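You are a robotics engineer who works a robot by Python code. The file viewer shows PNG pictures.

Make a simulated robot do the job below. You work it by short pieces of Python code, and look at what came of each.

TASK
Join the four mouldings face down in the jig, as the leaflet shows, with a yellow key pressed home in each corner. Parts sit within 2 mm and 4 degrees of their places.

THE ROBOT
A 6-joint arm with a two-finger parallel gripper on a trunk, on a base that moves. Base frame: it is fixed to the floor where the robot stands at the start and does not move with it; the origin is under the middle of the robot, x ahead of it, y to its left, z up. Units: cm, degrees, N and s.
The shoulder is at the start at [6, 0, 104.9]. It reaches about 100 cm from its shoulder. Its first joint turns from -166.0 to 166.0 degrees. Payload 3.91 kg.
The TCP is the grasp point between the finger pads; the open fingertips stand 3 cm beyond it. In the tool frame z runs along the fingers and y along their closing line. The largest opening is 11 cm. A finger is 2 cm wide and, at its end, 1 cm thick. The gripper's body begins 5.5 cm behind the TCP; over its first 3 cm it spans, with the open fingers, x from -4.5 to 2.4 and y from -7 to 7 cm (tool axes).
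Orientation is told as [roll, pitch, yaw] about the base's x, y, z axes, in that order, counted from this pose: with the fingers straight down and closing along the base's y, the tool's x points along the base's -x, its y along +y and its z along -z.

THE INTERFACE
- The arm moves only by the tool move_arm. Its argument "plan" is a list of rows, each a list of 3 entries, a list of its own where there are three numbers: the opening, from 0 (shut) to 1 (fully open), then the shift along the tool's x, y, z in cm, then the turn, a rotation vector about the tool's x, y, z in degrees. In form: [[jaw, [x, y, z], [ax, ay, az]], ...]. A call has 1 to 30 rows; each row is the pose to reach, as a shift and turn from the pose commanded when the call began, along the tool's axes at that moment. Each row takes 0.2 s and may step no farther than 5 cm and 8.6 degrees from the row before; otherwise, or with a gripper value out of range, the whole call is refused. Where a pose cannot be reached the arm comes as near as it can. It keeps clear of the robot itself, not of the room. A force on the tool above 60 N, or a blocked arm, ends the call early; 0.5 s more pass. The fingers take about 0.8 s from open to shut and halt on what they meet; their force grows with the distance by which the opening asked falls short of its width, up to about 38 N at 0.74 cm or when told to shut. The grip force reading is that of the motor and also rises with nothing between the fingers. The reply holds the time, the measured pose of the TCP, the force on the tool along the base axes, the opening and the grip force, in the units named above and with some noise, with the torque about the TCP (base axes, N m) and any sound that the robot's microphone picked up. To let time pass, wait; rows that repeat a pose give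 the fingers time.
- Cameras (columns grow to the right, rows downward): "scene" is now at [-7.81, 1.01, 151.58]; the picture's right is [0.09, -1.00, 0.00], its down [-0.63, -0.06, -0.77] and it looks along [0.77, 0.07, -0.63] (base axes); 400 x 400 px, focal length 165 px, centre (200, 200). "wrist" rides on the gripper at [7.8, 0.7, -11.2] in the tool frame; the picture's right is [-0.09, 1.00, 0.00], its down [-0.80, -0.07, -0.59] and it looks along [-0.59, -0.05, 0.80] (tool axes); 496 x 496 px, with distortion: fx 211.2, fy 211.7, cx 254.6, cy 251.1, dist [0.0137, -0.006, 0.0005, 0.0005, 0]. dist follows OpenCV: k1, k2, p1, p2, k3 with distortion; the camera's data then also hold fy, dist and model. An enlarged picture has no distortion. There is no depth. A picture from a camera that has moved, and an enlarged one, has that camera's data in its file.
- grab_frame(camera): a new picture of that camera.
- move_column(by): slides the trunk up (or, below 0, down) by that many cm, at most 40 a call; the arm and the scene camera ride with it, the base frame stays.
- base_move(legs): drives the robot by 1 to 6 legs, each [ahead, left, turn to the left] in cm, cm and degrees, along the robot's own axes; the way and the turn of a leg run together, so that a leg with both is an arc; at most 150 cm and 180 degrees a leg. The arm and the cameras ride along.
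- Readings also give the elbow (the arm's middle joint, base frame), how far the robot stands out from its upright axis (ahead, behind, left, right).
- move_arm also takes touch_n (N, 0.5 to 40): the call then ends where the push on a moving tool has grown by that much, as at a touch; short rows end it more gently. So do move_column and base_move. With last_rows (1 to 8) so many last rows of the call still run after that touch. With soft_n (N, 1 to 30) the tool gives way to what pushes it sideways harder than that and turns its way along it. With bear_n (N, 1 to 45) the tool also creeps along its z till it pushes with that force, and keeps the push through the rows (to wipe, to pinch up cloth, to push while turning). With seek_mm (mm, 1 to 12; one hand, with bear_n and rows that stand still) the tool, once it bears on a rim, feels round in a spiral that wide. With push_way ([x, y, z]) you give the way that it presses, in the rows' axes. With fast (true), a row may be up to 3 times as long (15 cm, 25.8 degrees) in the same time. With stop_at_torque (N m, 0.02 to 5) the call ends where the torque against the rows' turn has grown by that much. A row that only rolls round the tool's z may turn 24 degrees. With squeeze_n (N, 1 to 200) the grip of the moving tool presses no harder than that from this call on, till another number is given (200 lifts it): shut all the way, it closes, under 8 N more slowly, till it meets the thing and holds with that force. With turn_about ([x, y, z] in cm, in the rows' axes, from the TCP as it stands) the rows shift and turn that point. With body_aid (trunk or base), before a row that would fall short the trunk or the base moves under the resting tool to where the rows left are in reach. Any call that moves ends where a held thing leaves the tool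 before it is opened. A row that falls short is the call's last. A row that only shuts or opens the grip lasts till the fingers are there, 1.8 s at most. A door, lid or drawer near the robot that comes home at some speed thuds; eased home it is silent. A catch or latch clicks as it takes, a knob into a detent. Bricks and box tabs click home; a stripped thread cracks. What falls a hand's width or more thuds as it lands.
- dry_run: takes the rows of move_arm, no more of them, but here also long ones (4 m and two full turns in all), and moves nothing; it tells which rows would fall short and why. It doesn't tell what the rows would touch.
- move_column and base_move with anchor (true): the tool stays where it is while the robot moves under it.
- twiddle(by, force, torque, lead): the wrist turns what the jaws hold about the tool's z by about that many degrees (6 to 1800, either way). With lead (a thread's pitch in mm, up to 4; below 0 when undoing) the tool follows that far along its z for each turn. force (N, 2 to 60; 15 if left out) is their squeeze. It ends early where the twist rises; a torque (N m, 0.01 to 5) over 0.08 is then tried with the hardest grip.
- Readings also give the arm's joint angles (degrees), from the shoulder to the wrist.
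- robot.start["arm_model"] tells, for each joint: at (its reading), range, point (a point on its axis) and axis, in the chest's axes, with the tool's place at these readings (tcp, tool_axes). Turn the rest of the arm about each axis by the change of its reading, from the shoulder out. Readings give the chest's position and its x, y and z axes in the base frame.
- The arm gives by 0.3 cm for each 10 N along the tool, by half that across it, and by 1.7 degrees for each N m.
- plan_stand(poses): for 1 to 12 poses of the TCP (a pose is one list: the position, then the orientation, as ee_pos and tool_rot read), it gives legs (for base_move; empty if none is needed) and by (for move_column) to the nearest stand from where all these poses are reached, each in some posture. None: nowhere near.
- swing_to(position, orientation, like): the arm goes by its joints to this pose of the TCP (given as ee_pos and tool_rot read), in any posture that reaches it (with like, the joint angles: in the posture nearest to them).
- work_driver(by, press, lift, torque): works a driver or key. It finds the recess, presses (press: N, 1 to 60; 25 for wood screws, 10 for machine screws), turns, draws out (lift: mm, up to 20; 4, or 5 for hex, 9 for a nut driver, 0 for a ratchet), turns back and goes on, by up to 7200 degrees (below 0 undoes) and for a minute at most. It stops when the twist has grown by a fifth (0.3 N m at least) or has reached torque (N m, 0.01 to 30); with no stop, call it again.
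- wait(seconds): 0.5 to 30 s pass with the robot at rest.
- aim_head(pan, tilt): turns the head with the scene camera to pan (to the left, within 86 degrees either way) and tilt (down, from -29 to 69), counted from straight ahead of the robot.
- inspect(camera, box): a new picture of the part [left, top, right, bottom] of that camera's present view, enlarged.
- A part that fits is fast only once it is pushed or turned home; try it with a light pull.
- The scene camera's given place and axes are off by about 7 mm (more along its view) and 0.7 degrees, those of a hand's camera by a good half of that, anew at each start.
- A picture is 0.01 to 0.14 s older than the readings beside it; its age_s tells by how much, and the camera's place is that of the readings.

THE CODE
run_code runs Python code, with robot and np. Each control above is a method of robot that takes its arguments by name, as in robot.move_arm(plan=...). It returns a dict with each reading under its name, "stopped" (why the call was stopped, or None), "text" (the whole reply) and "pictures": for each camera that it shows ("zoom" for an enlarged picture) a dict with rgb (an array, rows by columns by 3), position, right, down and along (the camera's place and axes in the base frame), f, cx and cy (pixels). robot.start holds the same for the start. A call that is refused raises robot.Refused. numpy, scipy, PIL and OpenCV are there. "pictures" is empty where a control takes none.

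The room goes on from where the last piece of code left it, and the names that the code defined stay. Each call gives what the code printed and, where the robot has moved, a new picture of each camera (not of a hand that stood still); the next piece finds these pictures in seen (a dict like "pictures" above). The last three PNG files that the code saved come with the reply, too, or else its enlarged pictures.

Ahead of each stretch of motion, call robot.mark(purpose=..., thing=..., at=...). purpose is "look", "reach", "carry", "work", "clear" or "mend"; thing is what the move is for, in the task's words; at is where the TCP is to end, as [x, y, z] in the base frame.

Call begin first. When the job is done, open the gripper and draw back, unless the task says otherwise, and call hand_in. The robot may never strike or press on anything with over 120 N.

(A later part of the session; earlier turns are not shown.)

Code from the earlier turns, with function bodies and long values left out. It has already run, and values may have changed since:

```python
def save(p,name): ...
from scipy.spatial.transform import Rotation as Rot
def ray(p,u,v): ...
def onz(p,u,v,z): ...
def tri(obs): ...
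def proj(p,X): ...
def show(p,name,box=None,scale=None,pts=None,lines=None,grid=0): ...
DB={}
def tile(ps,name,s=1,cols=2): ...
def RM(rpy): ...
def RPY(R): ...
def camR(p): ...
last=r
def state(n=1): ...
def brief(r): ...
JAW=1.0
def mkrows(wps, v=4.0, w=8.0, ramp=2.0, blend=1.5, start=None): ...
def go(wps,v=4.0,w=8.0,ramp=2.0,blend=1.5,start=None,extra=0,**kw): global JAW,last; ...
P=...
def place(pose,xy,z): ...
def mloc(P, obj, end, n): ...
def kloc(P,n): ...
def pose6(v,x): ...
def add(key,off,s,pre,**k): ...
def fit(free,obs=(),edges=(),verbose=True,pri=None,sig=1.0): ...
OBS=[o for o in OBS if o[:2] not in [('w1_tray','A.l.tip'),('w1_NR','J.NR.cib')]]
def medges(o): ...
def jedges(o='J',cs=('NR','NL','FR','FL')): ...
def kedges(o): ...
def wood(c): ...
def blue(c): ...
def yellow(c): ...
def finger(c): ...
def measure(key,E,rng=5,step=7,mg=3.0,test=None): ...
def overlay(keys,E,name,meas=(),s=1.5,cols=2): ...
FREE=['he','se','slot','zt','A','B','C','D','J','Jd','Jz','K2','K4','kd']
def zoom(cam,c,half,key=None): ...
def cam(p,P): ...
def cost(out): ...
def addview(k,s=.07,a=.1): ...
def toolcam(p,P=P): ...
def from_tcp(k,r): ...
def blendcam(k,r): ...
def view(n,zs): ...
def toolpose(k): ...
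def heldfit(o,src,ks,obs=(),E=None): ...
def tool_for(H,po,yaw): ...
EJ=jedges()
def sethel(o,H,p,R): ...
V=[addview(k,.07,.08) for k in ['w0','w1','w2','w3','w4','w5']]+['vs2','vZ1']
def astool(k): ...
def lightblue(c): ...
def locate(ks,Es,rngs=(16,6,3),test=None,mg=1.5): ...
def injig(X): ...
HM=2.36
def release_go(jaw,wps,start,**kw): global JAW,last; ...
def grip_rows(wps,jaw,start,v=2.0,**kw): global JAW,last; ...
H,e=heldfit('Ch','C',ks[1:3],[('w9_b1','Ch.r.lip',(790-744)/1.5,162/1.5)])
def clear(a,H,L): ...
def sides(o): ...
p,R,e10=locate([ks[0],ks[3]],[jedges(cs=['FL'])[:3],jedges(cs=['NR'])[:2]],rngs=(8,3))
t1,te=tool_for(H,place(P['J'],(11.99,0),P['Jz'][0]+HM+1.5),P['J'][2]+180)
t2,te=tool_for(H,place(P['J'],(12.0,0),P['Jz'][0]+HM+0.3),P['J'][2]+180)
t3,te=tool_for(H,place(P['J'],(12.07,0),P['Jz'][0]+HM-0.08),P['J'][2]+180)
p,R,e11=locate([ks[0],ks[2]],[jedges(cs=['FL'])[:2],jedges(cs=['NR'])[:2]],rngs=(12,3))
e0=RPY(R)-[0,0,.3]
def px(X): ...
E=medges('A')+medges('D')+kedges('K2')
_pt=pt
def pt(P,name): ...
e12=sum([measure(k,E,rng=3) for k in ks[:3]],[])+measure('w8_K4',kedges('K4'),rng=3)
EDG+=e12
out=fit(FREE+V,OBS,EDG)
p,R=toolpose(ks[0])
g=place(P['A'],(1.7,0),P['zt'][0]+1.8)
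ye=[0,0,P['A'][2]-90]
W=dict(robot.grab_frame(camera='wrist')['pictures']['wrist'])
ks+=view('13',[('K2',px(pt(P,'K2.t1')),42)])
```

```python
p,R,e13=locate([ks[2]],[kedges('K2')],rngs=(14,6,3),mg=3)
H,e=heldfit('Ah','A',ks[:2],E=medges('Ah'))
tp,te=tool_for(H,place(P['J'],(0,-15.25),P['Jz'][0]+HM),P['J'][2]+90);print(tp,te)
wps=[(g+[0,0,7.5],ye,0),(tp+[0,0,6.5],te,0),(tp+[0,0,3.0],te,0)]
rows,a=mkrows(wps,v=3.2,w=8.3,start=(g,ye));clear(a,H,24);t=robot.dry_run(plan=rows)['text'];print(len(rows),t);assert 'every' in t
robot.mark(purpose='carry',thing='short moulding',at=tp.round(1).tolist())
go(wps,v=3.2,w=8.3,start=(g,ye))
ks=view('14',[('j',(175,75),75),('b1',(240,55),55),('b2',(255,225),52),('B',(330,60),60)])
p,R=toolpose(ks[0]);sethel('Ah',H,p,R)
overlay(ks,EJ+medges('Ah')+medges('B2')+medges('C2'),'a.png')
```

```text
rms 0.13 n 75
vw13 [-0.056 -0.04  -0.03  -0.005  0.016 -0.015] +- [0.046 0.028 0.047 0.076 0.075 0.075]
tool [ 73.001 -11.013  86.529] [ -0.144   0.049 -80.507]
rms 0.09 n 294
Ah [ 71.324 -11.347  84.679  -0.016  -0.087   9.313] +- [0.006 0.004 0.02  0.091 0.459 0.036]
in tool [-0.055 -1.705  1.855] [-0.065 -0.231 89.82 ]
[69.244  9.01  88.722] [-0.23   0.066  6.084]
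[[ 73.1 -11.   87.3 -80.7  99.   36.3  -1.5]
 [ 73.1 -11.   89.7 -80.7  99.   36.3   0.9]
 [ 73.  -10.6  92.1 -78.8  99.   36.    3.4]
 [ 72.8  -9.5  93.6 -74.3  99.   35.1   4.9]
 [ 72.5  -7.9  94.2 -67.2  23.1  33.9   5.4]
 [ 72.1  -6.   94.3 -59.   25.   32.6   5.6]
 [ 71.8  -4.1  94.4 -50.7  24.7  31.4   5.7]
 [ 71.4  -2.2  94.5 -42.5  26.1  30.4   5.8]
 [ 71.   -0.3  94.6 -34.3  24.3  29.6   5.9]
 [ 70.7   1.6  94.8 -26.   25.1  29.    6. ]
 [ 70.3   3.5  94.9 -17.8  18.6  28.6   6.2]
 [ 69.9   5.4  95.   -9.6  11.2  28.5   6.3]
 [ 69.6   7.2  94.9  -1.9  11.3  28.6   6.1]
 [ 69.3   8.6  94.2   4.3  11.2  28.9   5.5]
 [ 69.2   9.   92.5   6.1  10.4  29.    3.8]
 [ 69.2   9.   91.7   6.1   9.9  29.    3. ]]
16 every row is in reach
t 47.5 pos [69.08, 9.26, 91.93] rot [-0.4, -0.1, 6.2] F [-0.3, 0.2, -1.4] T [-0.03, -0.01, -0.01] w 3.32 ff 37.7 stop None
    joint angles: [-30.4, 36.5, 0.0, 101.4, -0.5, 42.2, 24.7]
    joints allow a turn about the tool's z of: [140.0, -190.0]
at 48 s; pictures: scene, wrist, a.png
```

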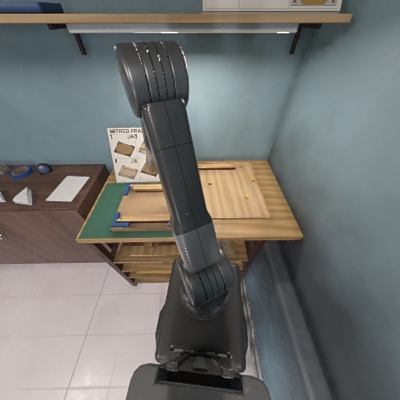

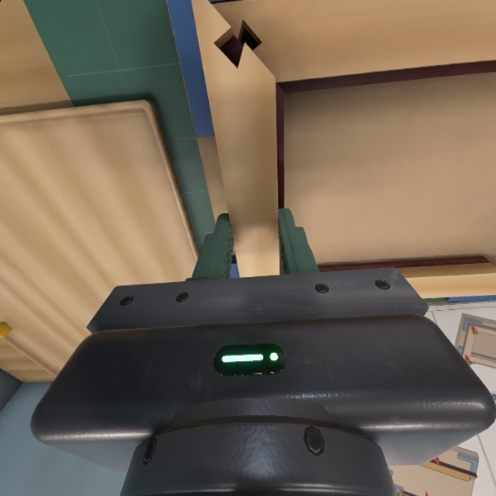

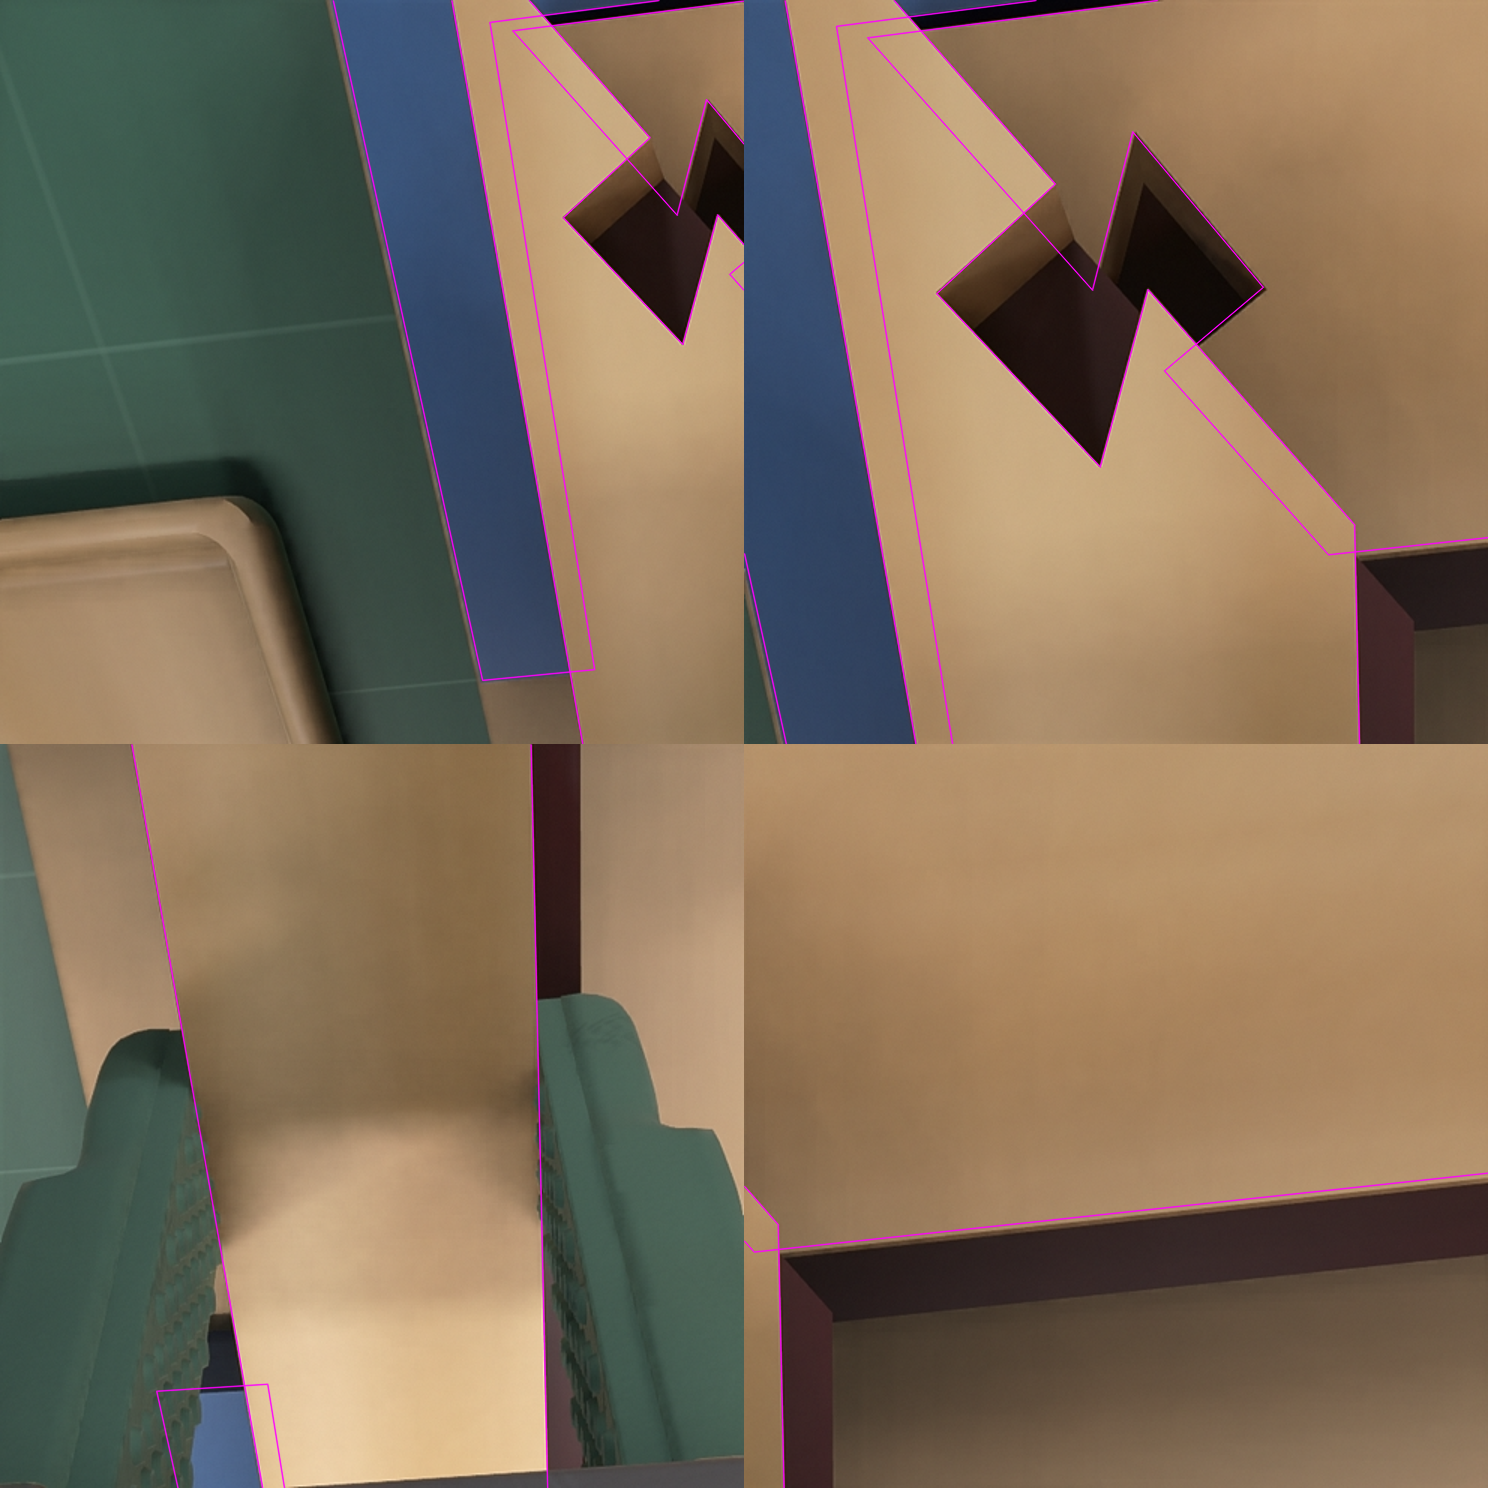

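```python
ks+=view('14',[('C',(440,275),50),('B2',(440,50),50)])
Es=[[('J.NR.xit','J.NR.xot'),('J.NR.xot','J.NR.cot')],[('B2.r.n1','B2.r.w1'),('B2.r.w1','B2.r.w2'),('B2.l.tip','B2.r.tip')],[('J.FR.xit','J.FR.xot')],[],sides('C2')[:2]+jedges(cs=['FL'])[:1],[]]
p,R,e14=locate(ks,Es,rngs=(6,3))
sethel('Ah',H,p,R);print(injig(P['Ah']),P['Ah'][3:]-[0,0,P['J'][2]+90])
overlay([ks[0],ks[1],ks[4],ks[5]],EJ+medges('Ah')+medges('B2')+medges('C2'),'a.png',e14)
```

```text
rms 0.16 n 209
vw14 [-0.022 -0.017 -0.098 -0.003 -0.007  0.05 ] +- [0.021 0.015 0.015 0.053 0.064 0.059]
tool [69.069  9.281 91.814] [-0.38  -0.083  6.255]
[ -0.136 -14.968   5.457] [-0.149  0.149  0.171]
at 48 s; pictures: a.png
```

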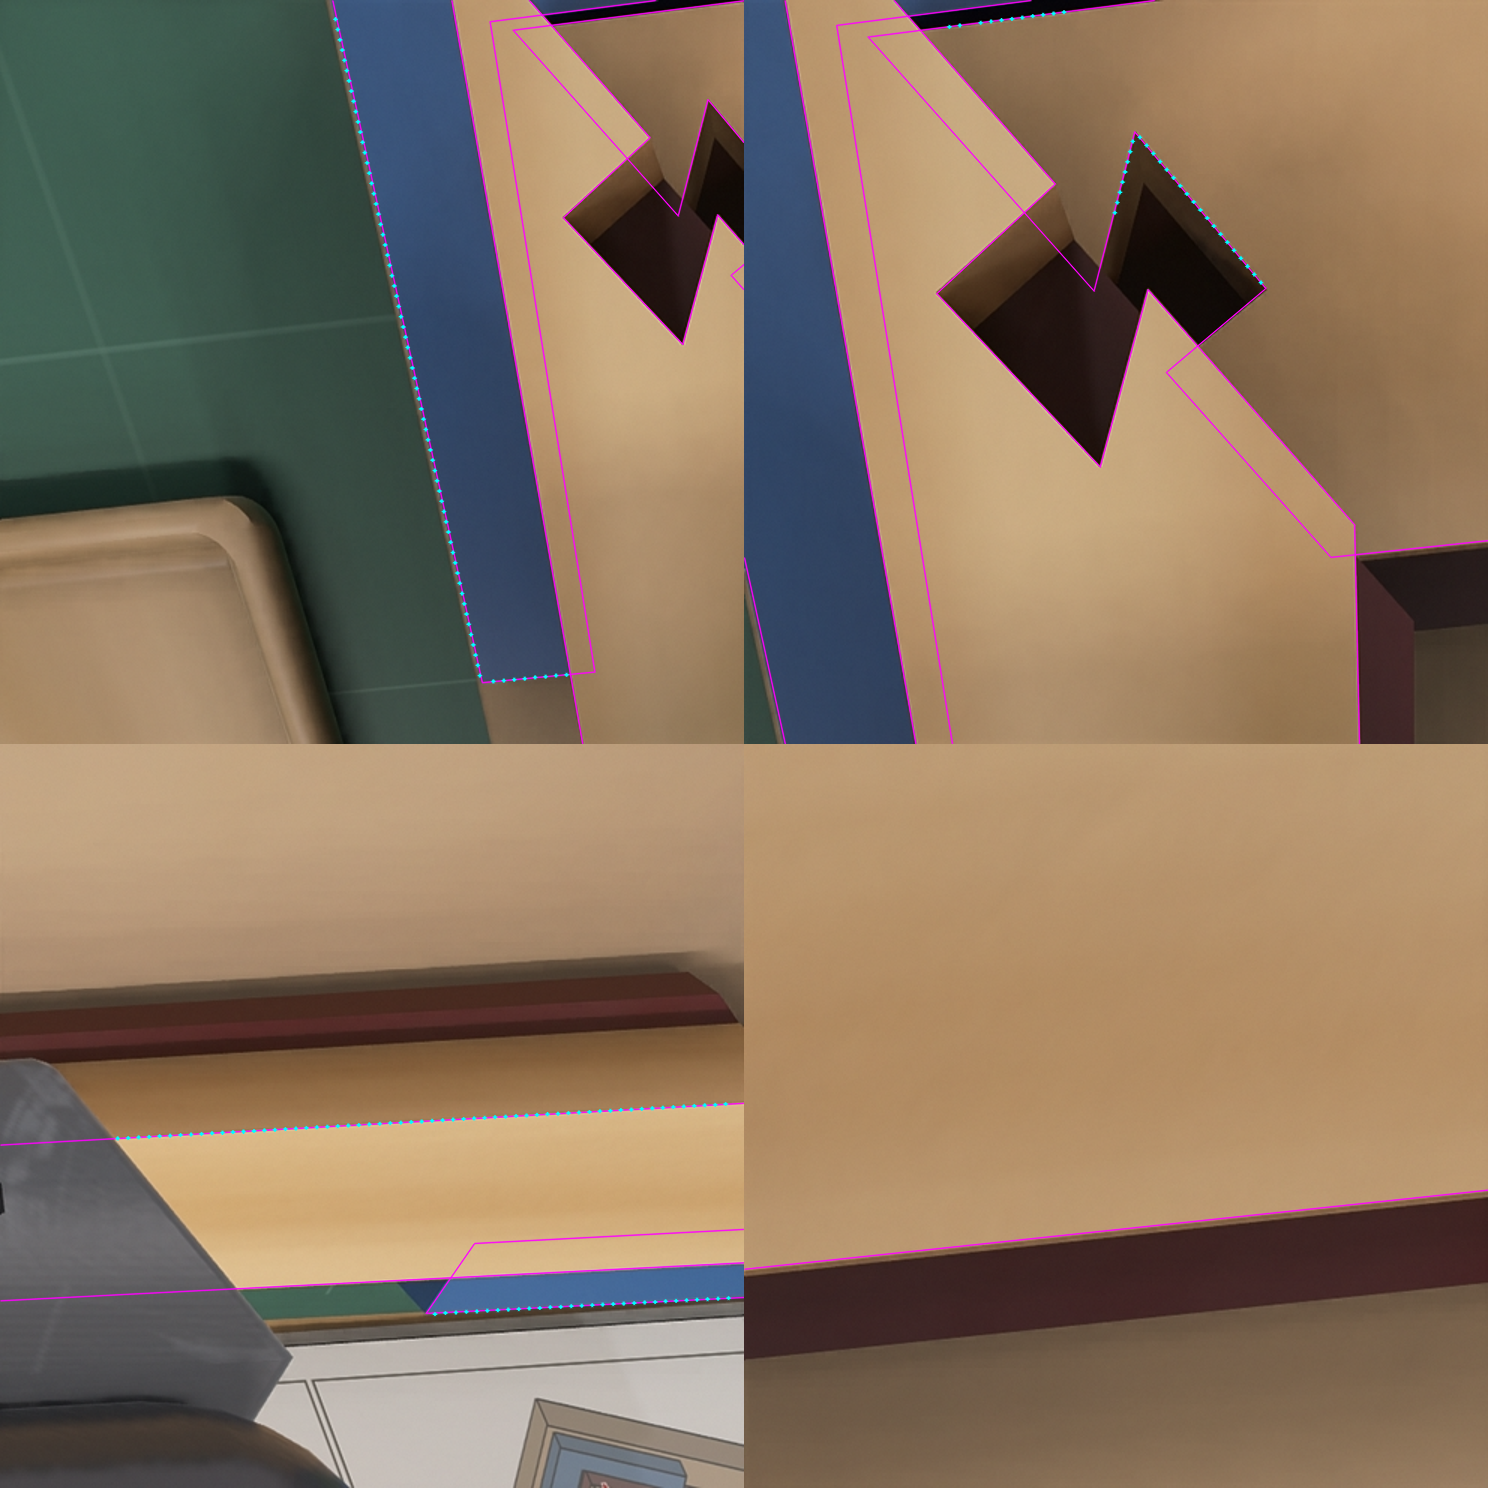

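```python
def jt(x,y,dz,yaw): 
    t,e=tool_for(H,place(P['J'],(x,y),P['Jz'][0]+HM+dz),P['J'][2]+yaw);return (t,e,0)
go([jt(-.04,-15.23,2.6,90),jt(-.04,-15.22,1.5,90),jt(-.04,-15.04,.6,90),jt(-.03,-15.03,-.1,90)],v=0.45,ramp=1,blend=.3,start=(p,RPY(R)),touch_n=10,extra=1)
ks=view('15',[('j',(165,85),80),('b1',(240,55),55),('b2',(255,225),52),('C',(450,305),45)])
Es=[[('J.NR.xit','J.NR.xot'),('J.NR.xot','J.NR.cot')],[],[],jedges(cs=['FL'])[:1]+sides('C2')[:2]]
p,R,e15=locate(ks,Es,rngs=(8,3))
sethel('Ah',H,p,R);print(injig(P['Ah']),P['Ah'][3:]-[0,0,P['J'][2]+90])
overlay(ks,EJ+medges('Ah')+medges('B2')+medges('C2'),'a.png',e15)
```

```text
t 49.7 pos [69.2, 9.11, 88.79] rot [-0.2, 0.0, 6.1] F [-1.2, 1.5, 7.8] T [0.11, 0.16, 0.04] w 3.32 ff 38.0 stop None
    joint angles: [-30.1, 40.4, 0.0, 101.9, -0.2, 37.7, 24.3]
    joints allow a turn about the tool's z of: [140.0, -190.0]
rms 0.12 n 180
vw15 [-0.013  0.052 -0.048  0.026  0.016 -0.019] +- [0.02  0.026 0.037 0.066 0.071 0.073]
tool [69.179  9.194 88.725] [-0.137 -0.031  6.095]
[ -0.042 -15.058   2.36 ] [-0.096 -0.093  0.011]
at 50 s; pictures: scene, wrist, a.png
```

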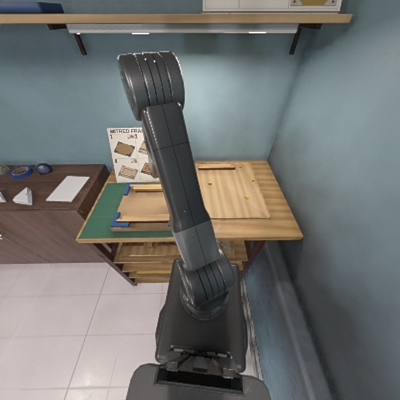

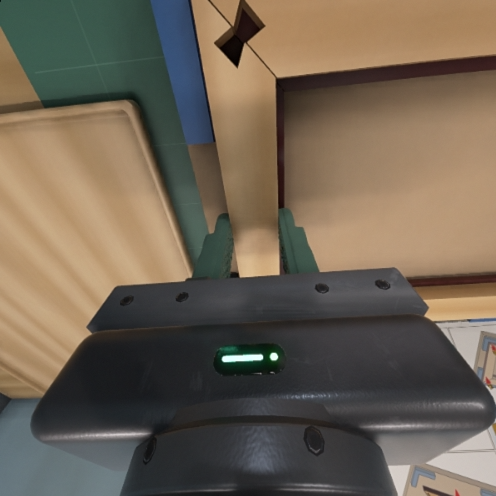

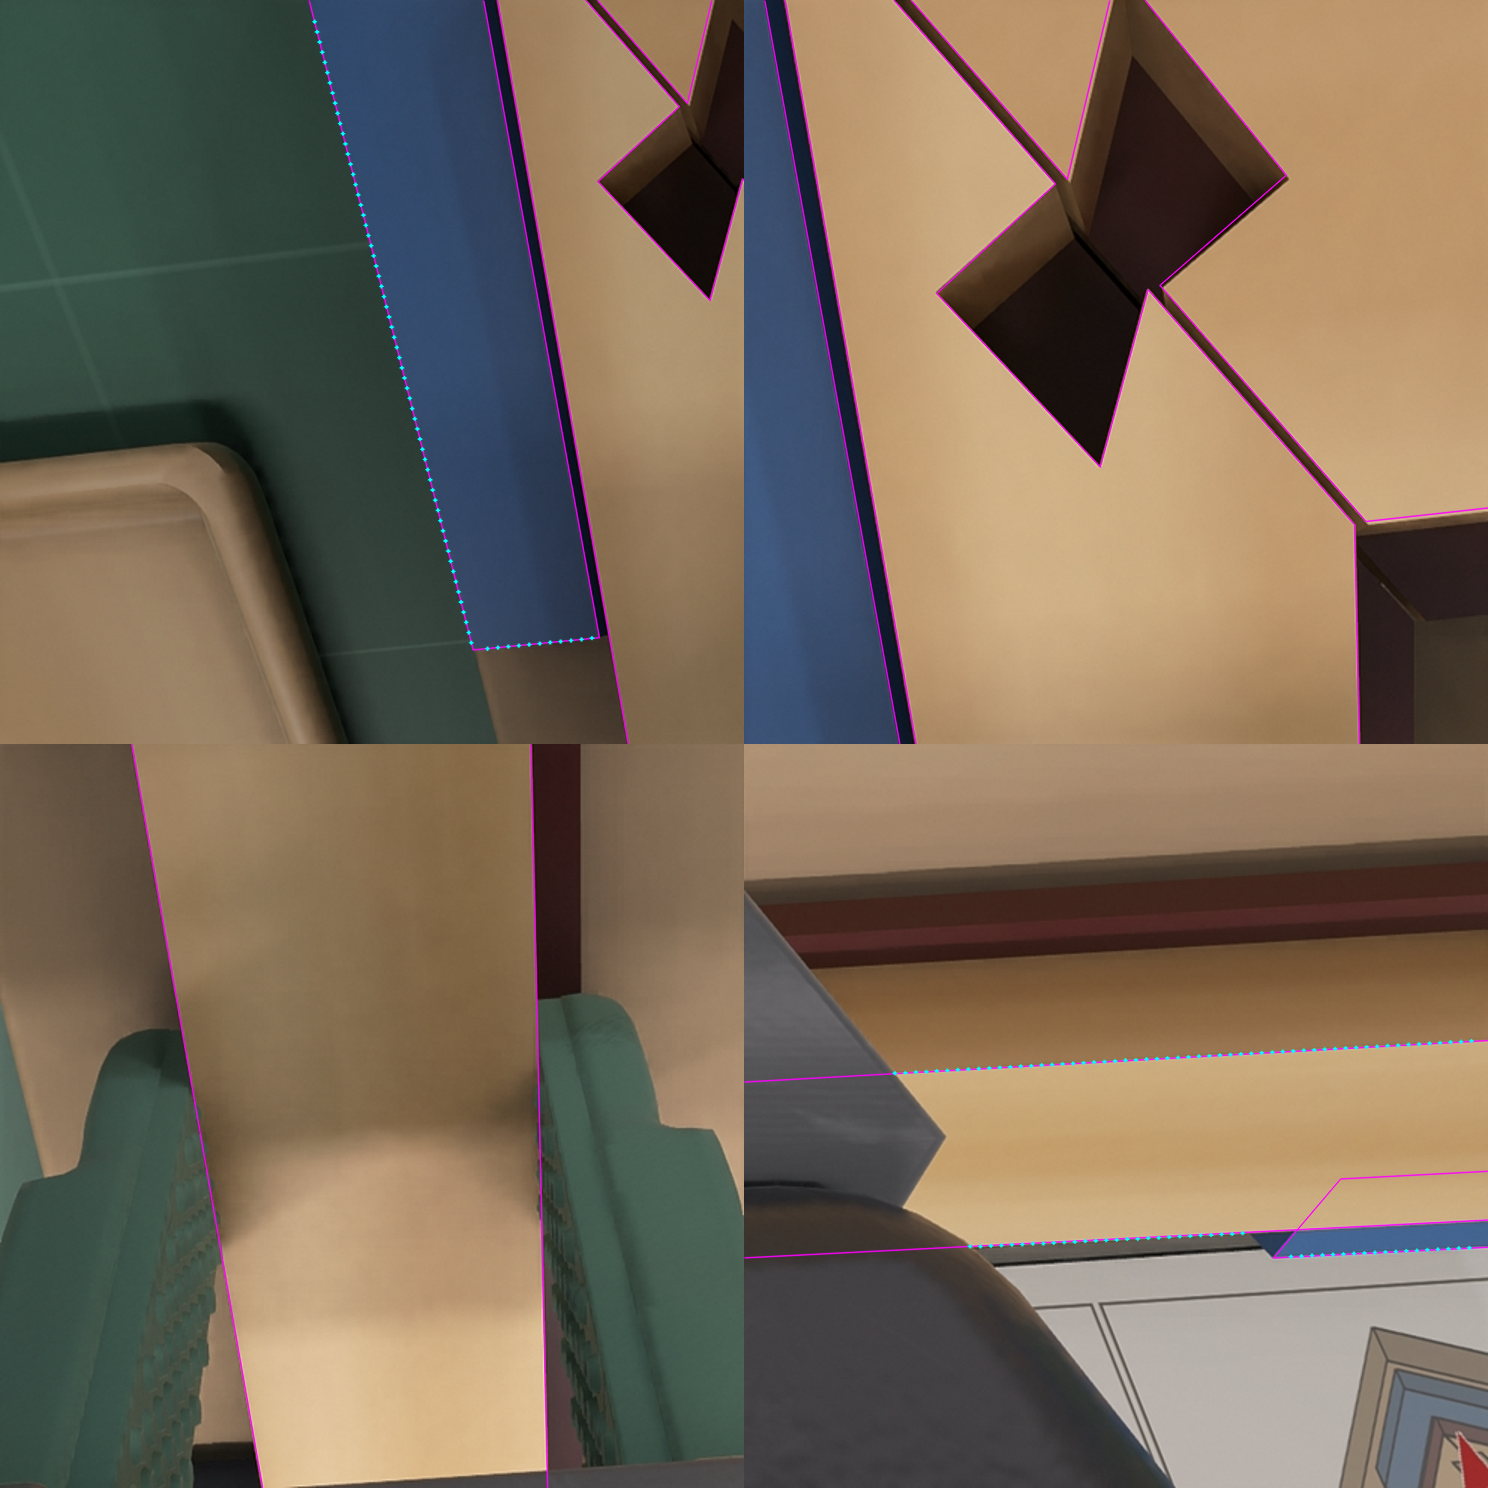

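```python
EDG+=[x for x in e14+e15 if x[1][0]=='J'];V+=['vw14','vw15']
def anyw(c): return c[0]>80 and c[0]>c[1]>c[2] and c[2]>.4*c[0]
def fitflat(o,ks,E,rngs=(5,3),sd=(.1,.1,.01,.02,.02,.2),verbose=False):
    pr={o:(P[o].copy(),np.array(sd))}
    for rg in rngs:
        e=sum([measure(k,E,rng=rg,test=anyw) for k in ks],[]);fit([o],(),e,verbose=verbose and rg==rngs[-1],pri=pr)
    return e
def endE(o,e): 
    ch=['tip','n1','w1','w2','n2','inn'];return [(f'{o}.{e}.{a}',f'{o}.{e}.{b}') for a,b in zip(ch,ch[1:])]
def joint(a,b):
    ca=(pt(P,a+'.n1')+pt(P,a+'.n2'))/2;cb=(pt(P,b+'.n1')+pt(P,b+'.n2'))/2
    u=pt(P,a+'.inn')-pt(P,a+'.tip');u/=np.linalg.norm(u);n=(pt(P,a+'.w1')+pt(P,a+'.w2'))/2-ca;n/=np.linalg.norm(n)
    print(a,b,'shear %.3f gap %.3f dz %.3f'%((ca-cb)@u,(ca-cb)@n,(ca-cb)[2]));return (ca+cb)/2,u,n
eb=fitflat('B2',['w15_b1'],endE('B2','r'));ea=fitflat('Ah',['w15_b1','w15_b2'],medges('Ah'))
print(injig(P['B2']),P['B2'][5]-P['J'][2],injig(P['Ah']),P['Ah'][5]-P['J'][2])
joint('Ah.l','B2.r');joint('Ah.r','C2.l')
overlay(['w15_b1'],medges('Ah')+medges('B2'),'a.png',ea+eb,s=2.5,cols=1)
```

```text
[-12.035   0.038   2.366] -0.008786993999832404 [ -0.046 -15.056   2.362] 90.02013849906606
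Ah.l B2.r shear -0.076 gap 0.062 dz -0.018
Ah.r C2.l shear 0.056 gap 0.047 dz 0.016
at 50 s; pictures: a.png
```

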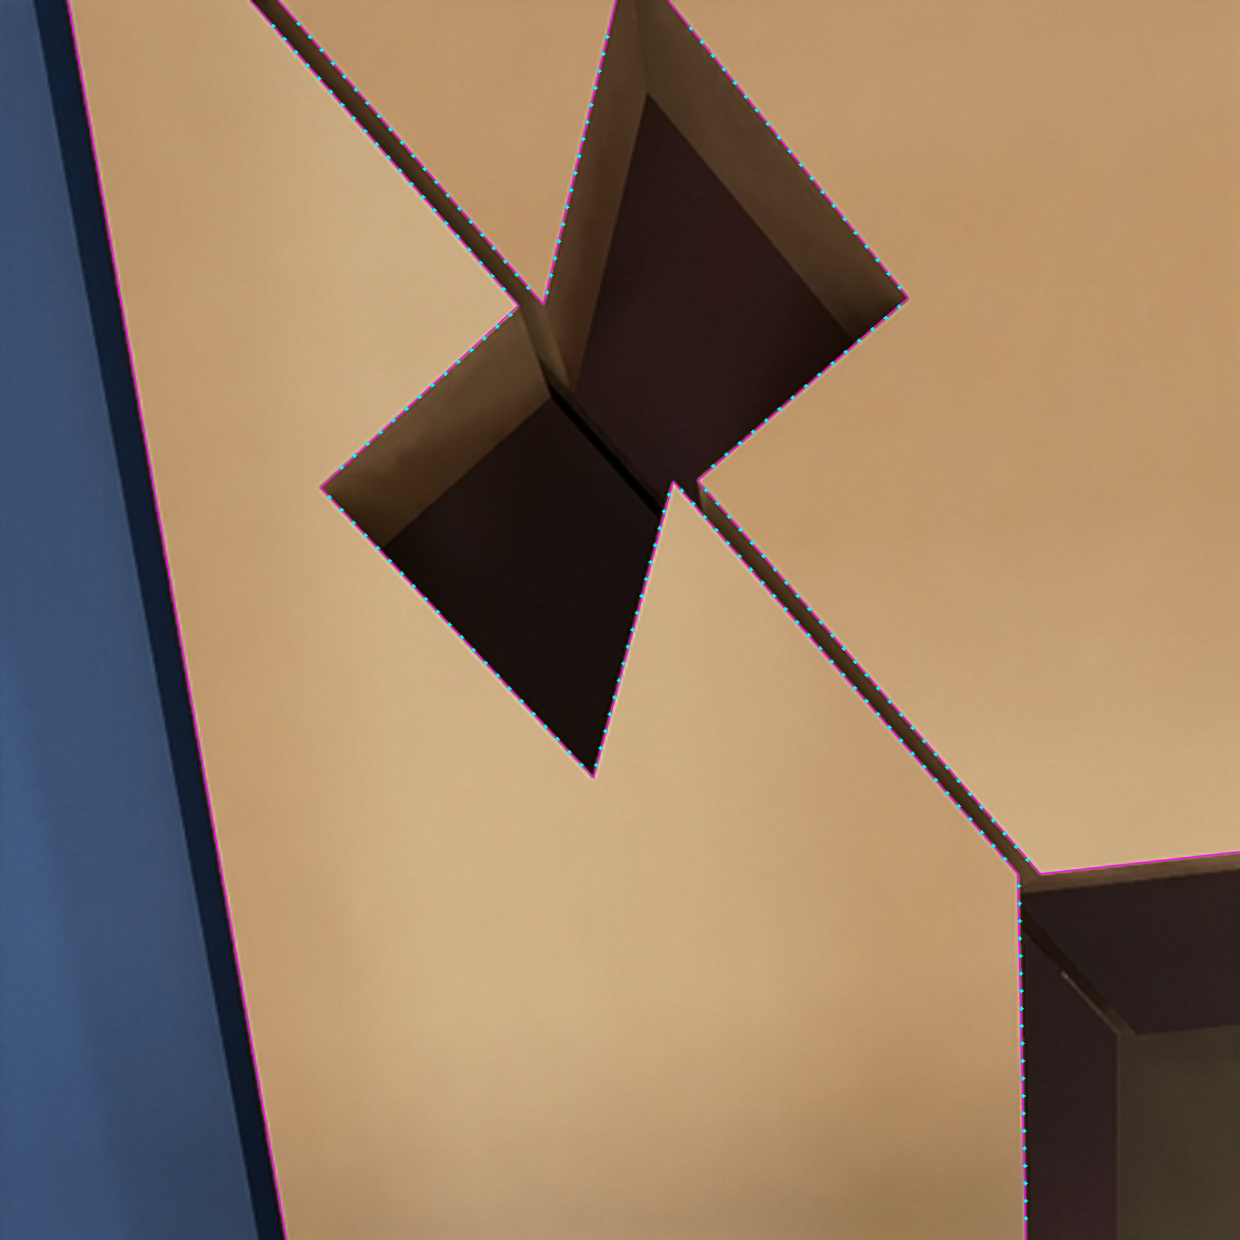

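```python
def nudge(d,dyaw=0,n=1,hold=1,frame='jig',**kw):
    global last
    d=np.array(d,float)
    if frame=='jig': d=Rot.from_euler('z',P['J'][2],degrees=True).apply(d)
    Rs=RM(last['tool_rot']);rv=Rs.T@np.array([0,0,dyaw])
    rows=[[JAW,(Rs.T@d*(i+1)/n).tolist(),(rv*(i+1)/n).tolist()] for i in range(n)];rows+=[rows[-1]]*hold
    last=robot.move_arm(plan=rows,**kw);brief(last)
robot.mark(purpose='work',thing='short moulding',at=[69.3,9.2,88.7])
nudge([.07,.06,.22])
def checkA(n):
    ks=view(n,[('j',(165,85),80),('b1',(240,55),55),('b2',(255,225),52),('C',(450,305),45)])
    p,R,e=locate(ks,Es,rngs=(8,3));sethel('Ah',H,p,R)
    eb=fitflat('B2',[ks[1]],endE('B2','r')[1:4]);ea=fitflat('Ah',ks[1:3],medges('Ah'))
    print(injig(P['B2']),P['B2'][5]-P['J'][2],injig(P['Ah']),P['Ah'][5]-P['J'][2])
    joint('Ah.l','B2.r');joint('Ah.r','C2.l')
    overlay([ks[1]],medges('Ah')+medges('B2'),'a.png',ea+eb,s=2,cols=1);return p,R
p,R=checkA('16')
```

```text
t 50.2 pos [69.27, 9.14, 88.64] rot [-0.3, 0.1, 6.0] F [-0.4, -1.7, 0.1] T [0.02, -0.05, -0.02] w 3.32 ff 37.7 stop None
    joint angles: [-30.2, 40.4, 0.0, 101.8, -0.4, 38.0, 24.6]
    joints allow a turn about the tool's z of: [140.0, -190.0]
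rms 0.08 n 181
vw16 [ 0.005  0.018  0.02   0.029 -0.011 -0.015] +- [0.02  0.026 0.036 0.066 0.07  0.072]
tool [69.259  9.227 88.708] [-0.272  0.059  6.004]
[-12.018   0.028   2.365] -0.021827004618955925 [  0.032 -15.037   2.349] 89.9296253021832
Ah.l B2.r shear 0.003 gap 0.077 dz -0.018
Ah.r C2.l shear 0.002 gap -0.012 dz -0.017
at 50 s; pictures: scene, wrist, a.png
```

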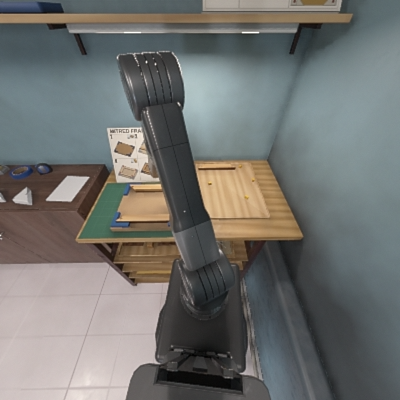

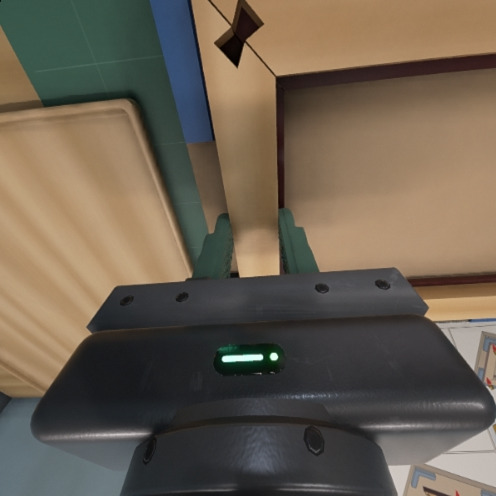

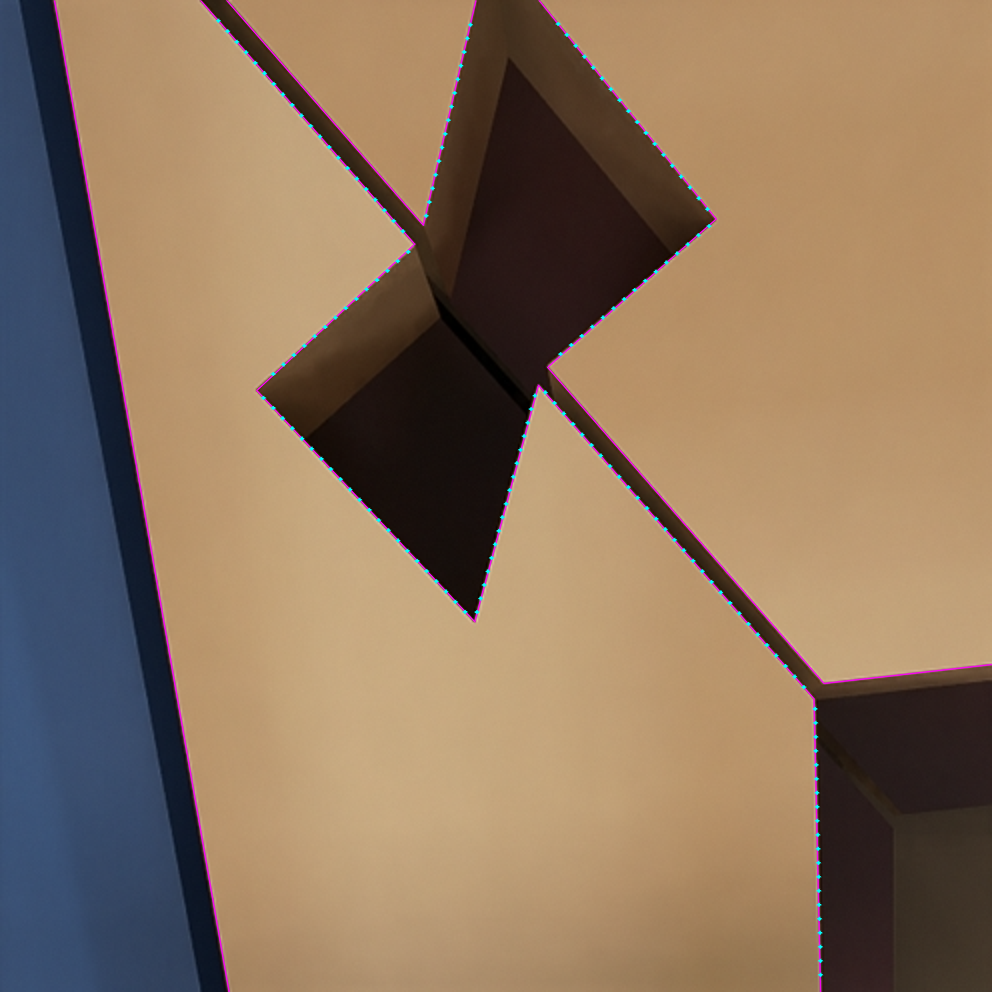

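```python
P['A2']=P['Ah'].copy();P['A2'][2:5]=[P['Jz'][0]+HM,0,0]
g=place(P['D'],(1.7,0),P['zt'][0]+1.8);ye=[0,0,P['D'][2]+90]
robot.mark(purpose='reach',thing='second short moulding',at=g.round(1).tolist())
e0=RPY(R)
release_go(0.48,[(p+[0,0,6],e0,.48),([86,-7,95.5],[0,0,65],.48),(g+[0,0,7.5],ye,.48),(g+[0,0,4.5],ye,.48)],(p,e0),v=3.6)
ks=view('17',[('Dr',(240,65),62),('F',(254,232),62)])
W=dict(robot.grab_frame(camera='wrist')['pictures']['wrist'])
ks+=view('17',[('K2',px(pt(P,'K2.t1')),42)])
E=medges('D')+kedges('K2')
overlay(ks,E,'a.png',s=1)
ps=[zoom('scene',c,18,'s17_'+k) for k,c in dict(FL=(135,193),FR=(178,192),NL=(125,218),NR=(175,217)).items()];tile(ps,'b.png',1.6,2)
```

```text
t 54.7 pos [102.79, -9.48, 91.0] rot [0.3, 0.1, 96.0] F [-0.6, -0.1, -0.6] T [0.02, 0.01, 0.01] w 5.32 ff 0.1 stop None
    joint angles: [-2.7, 70.4, 0.0, 31.7, -0.1, 78.1, -93.2]
    joints allow a turn about the tool's z of: [260.0, -80.0]
at 55 s; pictures: scene, wrist, a.png, b.png
```

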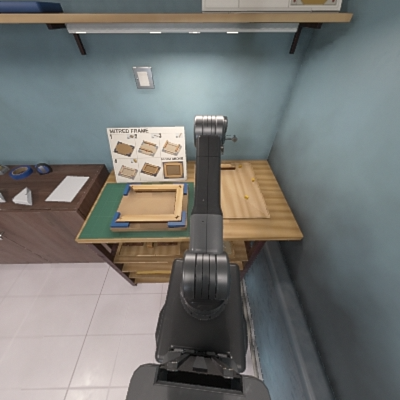

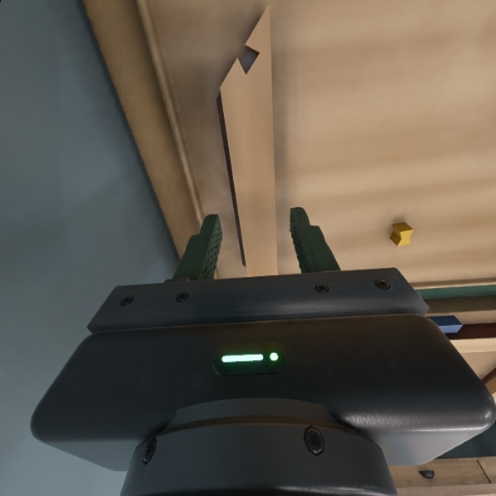

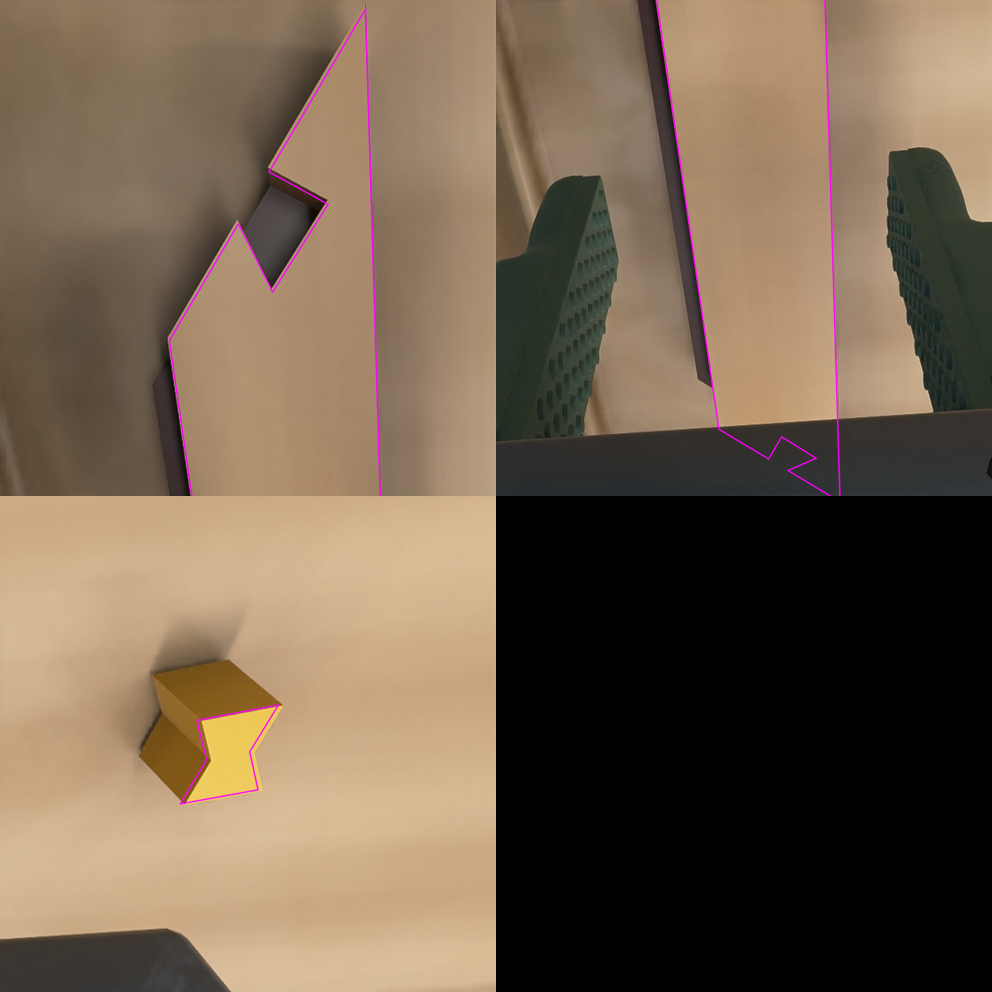

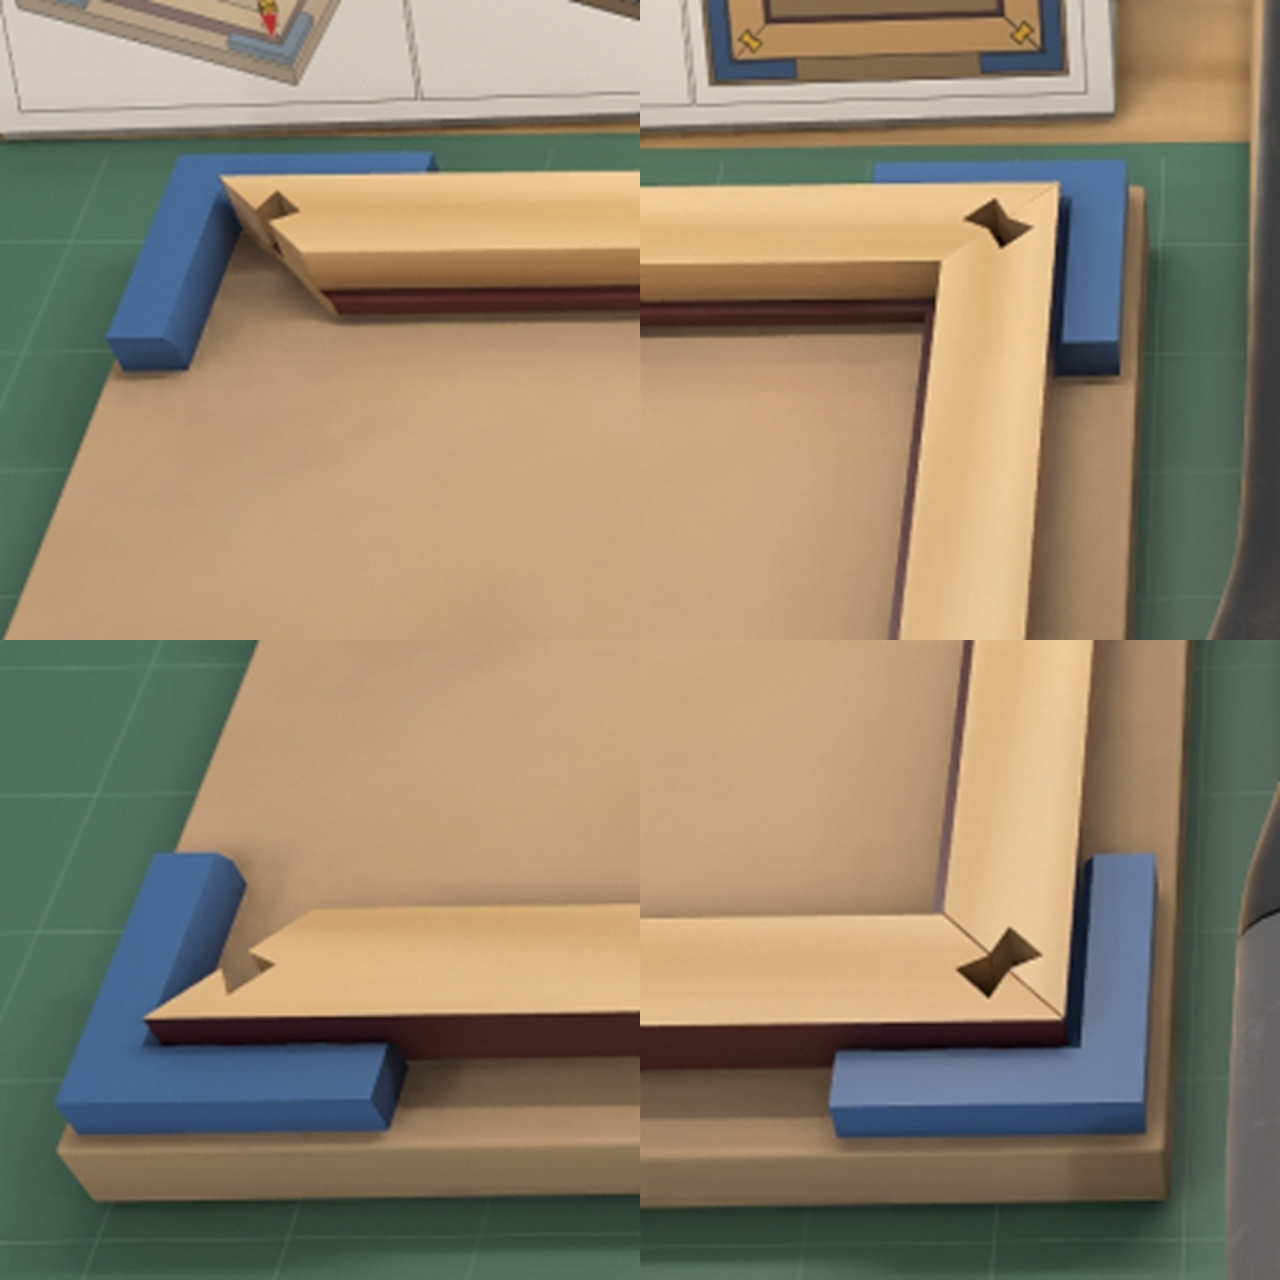

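```python
p,R,e17=locate(ks,[E]*3,rngs=(6,3),mg=3);EDG+=e17;V.append('vw17')
assert np.linalg.norm((g-p)[:2])<.6
grip_rows([(g,ye,0.48)],0.0,(p,RPY(R)))
ks=view('18',[('b1',(240,55),55),('b2',(255,225),52)])
W=dict(robot.grab_frame(camera='wrist')['pictures']['wrist'])
ks+=view('18',[('K2',px(pt(P,'K2.t1')),42)])
p,R,e18=locate([ks[2]],[kedges('K2')],rngs=(12,6,3),mg=3)
H,e=heldfit('Dh','D',ks[:2],E=medges('Dh'))
overlay(ks,medges('Dh')+kedges('K2'),'a.png',e+e18,s=1)
tp,te=tool_for(H,place(P['J'],(0,15.25),P['Jz'][0]+HM),P['J'][2]-90);print(tp,te)
wps=[(g+[0,0,7.5],ye,0),([76,-1,95.5],[0,0,70],0),(tp+[0,0,6.8],te,0),(tp+[0,0,3.1],te,0)]
rows,a=mkrows(wps,v=3.3,w=8.3,start=(g,ye));clear(a,H,24);t=robot.dry_run(plan=rows)['text'];print(len(rows),t)
```

```text
rms 0.11 n 337
vw17 [-0.017  0.037 -0.101 -0.003 -0.01  -0.059] +- [0.022 0.024 0.022 0.072 0.069 0.018]
tool [102.787  -9.414  90.893] [ 0.286  0.073 95.968]
t 56.9 pos [102.45, -9.25, 86.65] rot [0.0, -0.5, 95.9] F [0.5, 0.2, -1.4] T [-0.06, 0.03, 0.01] w 3.31 ff 37.7 stop None
    joint angles: [-2.6, 72.8, 0.0, 33.8, 0.5, 73.3, -93.4]
    joints allow a turn about the tool's z of: [260.0, -80.0]
rms 0.35 n 14
vw18 [ 0.065  0.038 -0.049 -0.002 -0.03  -0.028] +- [0.063 0.078 0.077 0.079 0.08  0.08 ]
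tool [102.53   -9.223  86.585] [-0.016 -0.52  95.928]
rms 0.21 n 285
Dh [100.849  -9.425  84.737  -0.044  -0.492   5.845] +- [0.006 0.005 0.029 0.099 0.536 0.037]
in tool [0.045 1.693 1.848] [ -0.564  -0.477 -90.078]
[66.545 35.955 88.708] [ 0.476 -0.565  5.983]
[[102.6  -9.4  87.3  95.8  99.    7.4  -1.6]
 [102.6  -9.4  89.7  95.8  99.    7.4   0.9]
 [101.8  -9.1  92.1  95.1  99.    8.    3.3]
 [100.1  -8.6  93.7  93.4  99.    9.3   4.8]
 [ 97.5  -7.8  94.3  90.9  99.   11.3   5.4]
 [ 94.4  -6.8  94.4  87.9  99.   13.6   5.6]
 [ 91.4  -5.8  94.6  84.9   2.4  16.    5.8]
 [ 88.3  -4.9  94.8  81.9   0.9  18.4   6. ]
 [ 85.2  -3.9  95.   79.    3.4  20.8   6.1]
 [ 82.2  -2.9  95.1  76.    5.9  23.2   6.3]
 [ 79.2  -1.8  95.3  72.9   8.3  25.4   6.5]
 [ 76.9  -0.1  95.4  69.1   9.8  26.9   6.6]
 [ 75.3   2.2  95.5  64.5  10.4  27.5   6.7]
 [ 74.4   5.2  95.5  59.2  10.3  27.3   6.7]
 [ 73.6   8.3  95.5  53.8  10.   27.1   6.7]
 [ 72.8  11.5  95.5  48.4   9.8  26.9   6.7]
 [ 72.   14.6  95.5  43.    9.8  26.8   6.7]
 [ 71.2  17.7  95.5  37.6   9.8  26.8   6.7]
 [ 70.4  20.8  95.5  32.2   9.9  26.9   6.7]
 [ 69.6  23.9  95.5  26.8  10.1  27.2   6.8]
 [ 68.8  27.1  95.5  21.4  10.5  27.5   6.8]
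 [ 68.   30.2  95.5  16.   10.9  27.9   6.8]
 [ 67.3  33.   95.2  11.1  11.2  28.4   6.5]
 [ 66.7  35.4  94.4   7.   11.3  28.9   5.7]
 [ 66.5  36.   92.6   6.   10.4  29.    3.9]
 [ 66.5  36.   91.8   6.   10.   29.    3.1]]
26 every row is in reach
at 57 s; pictures: scene, wrist, a.png
```

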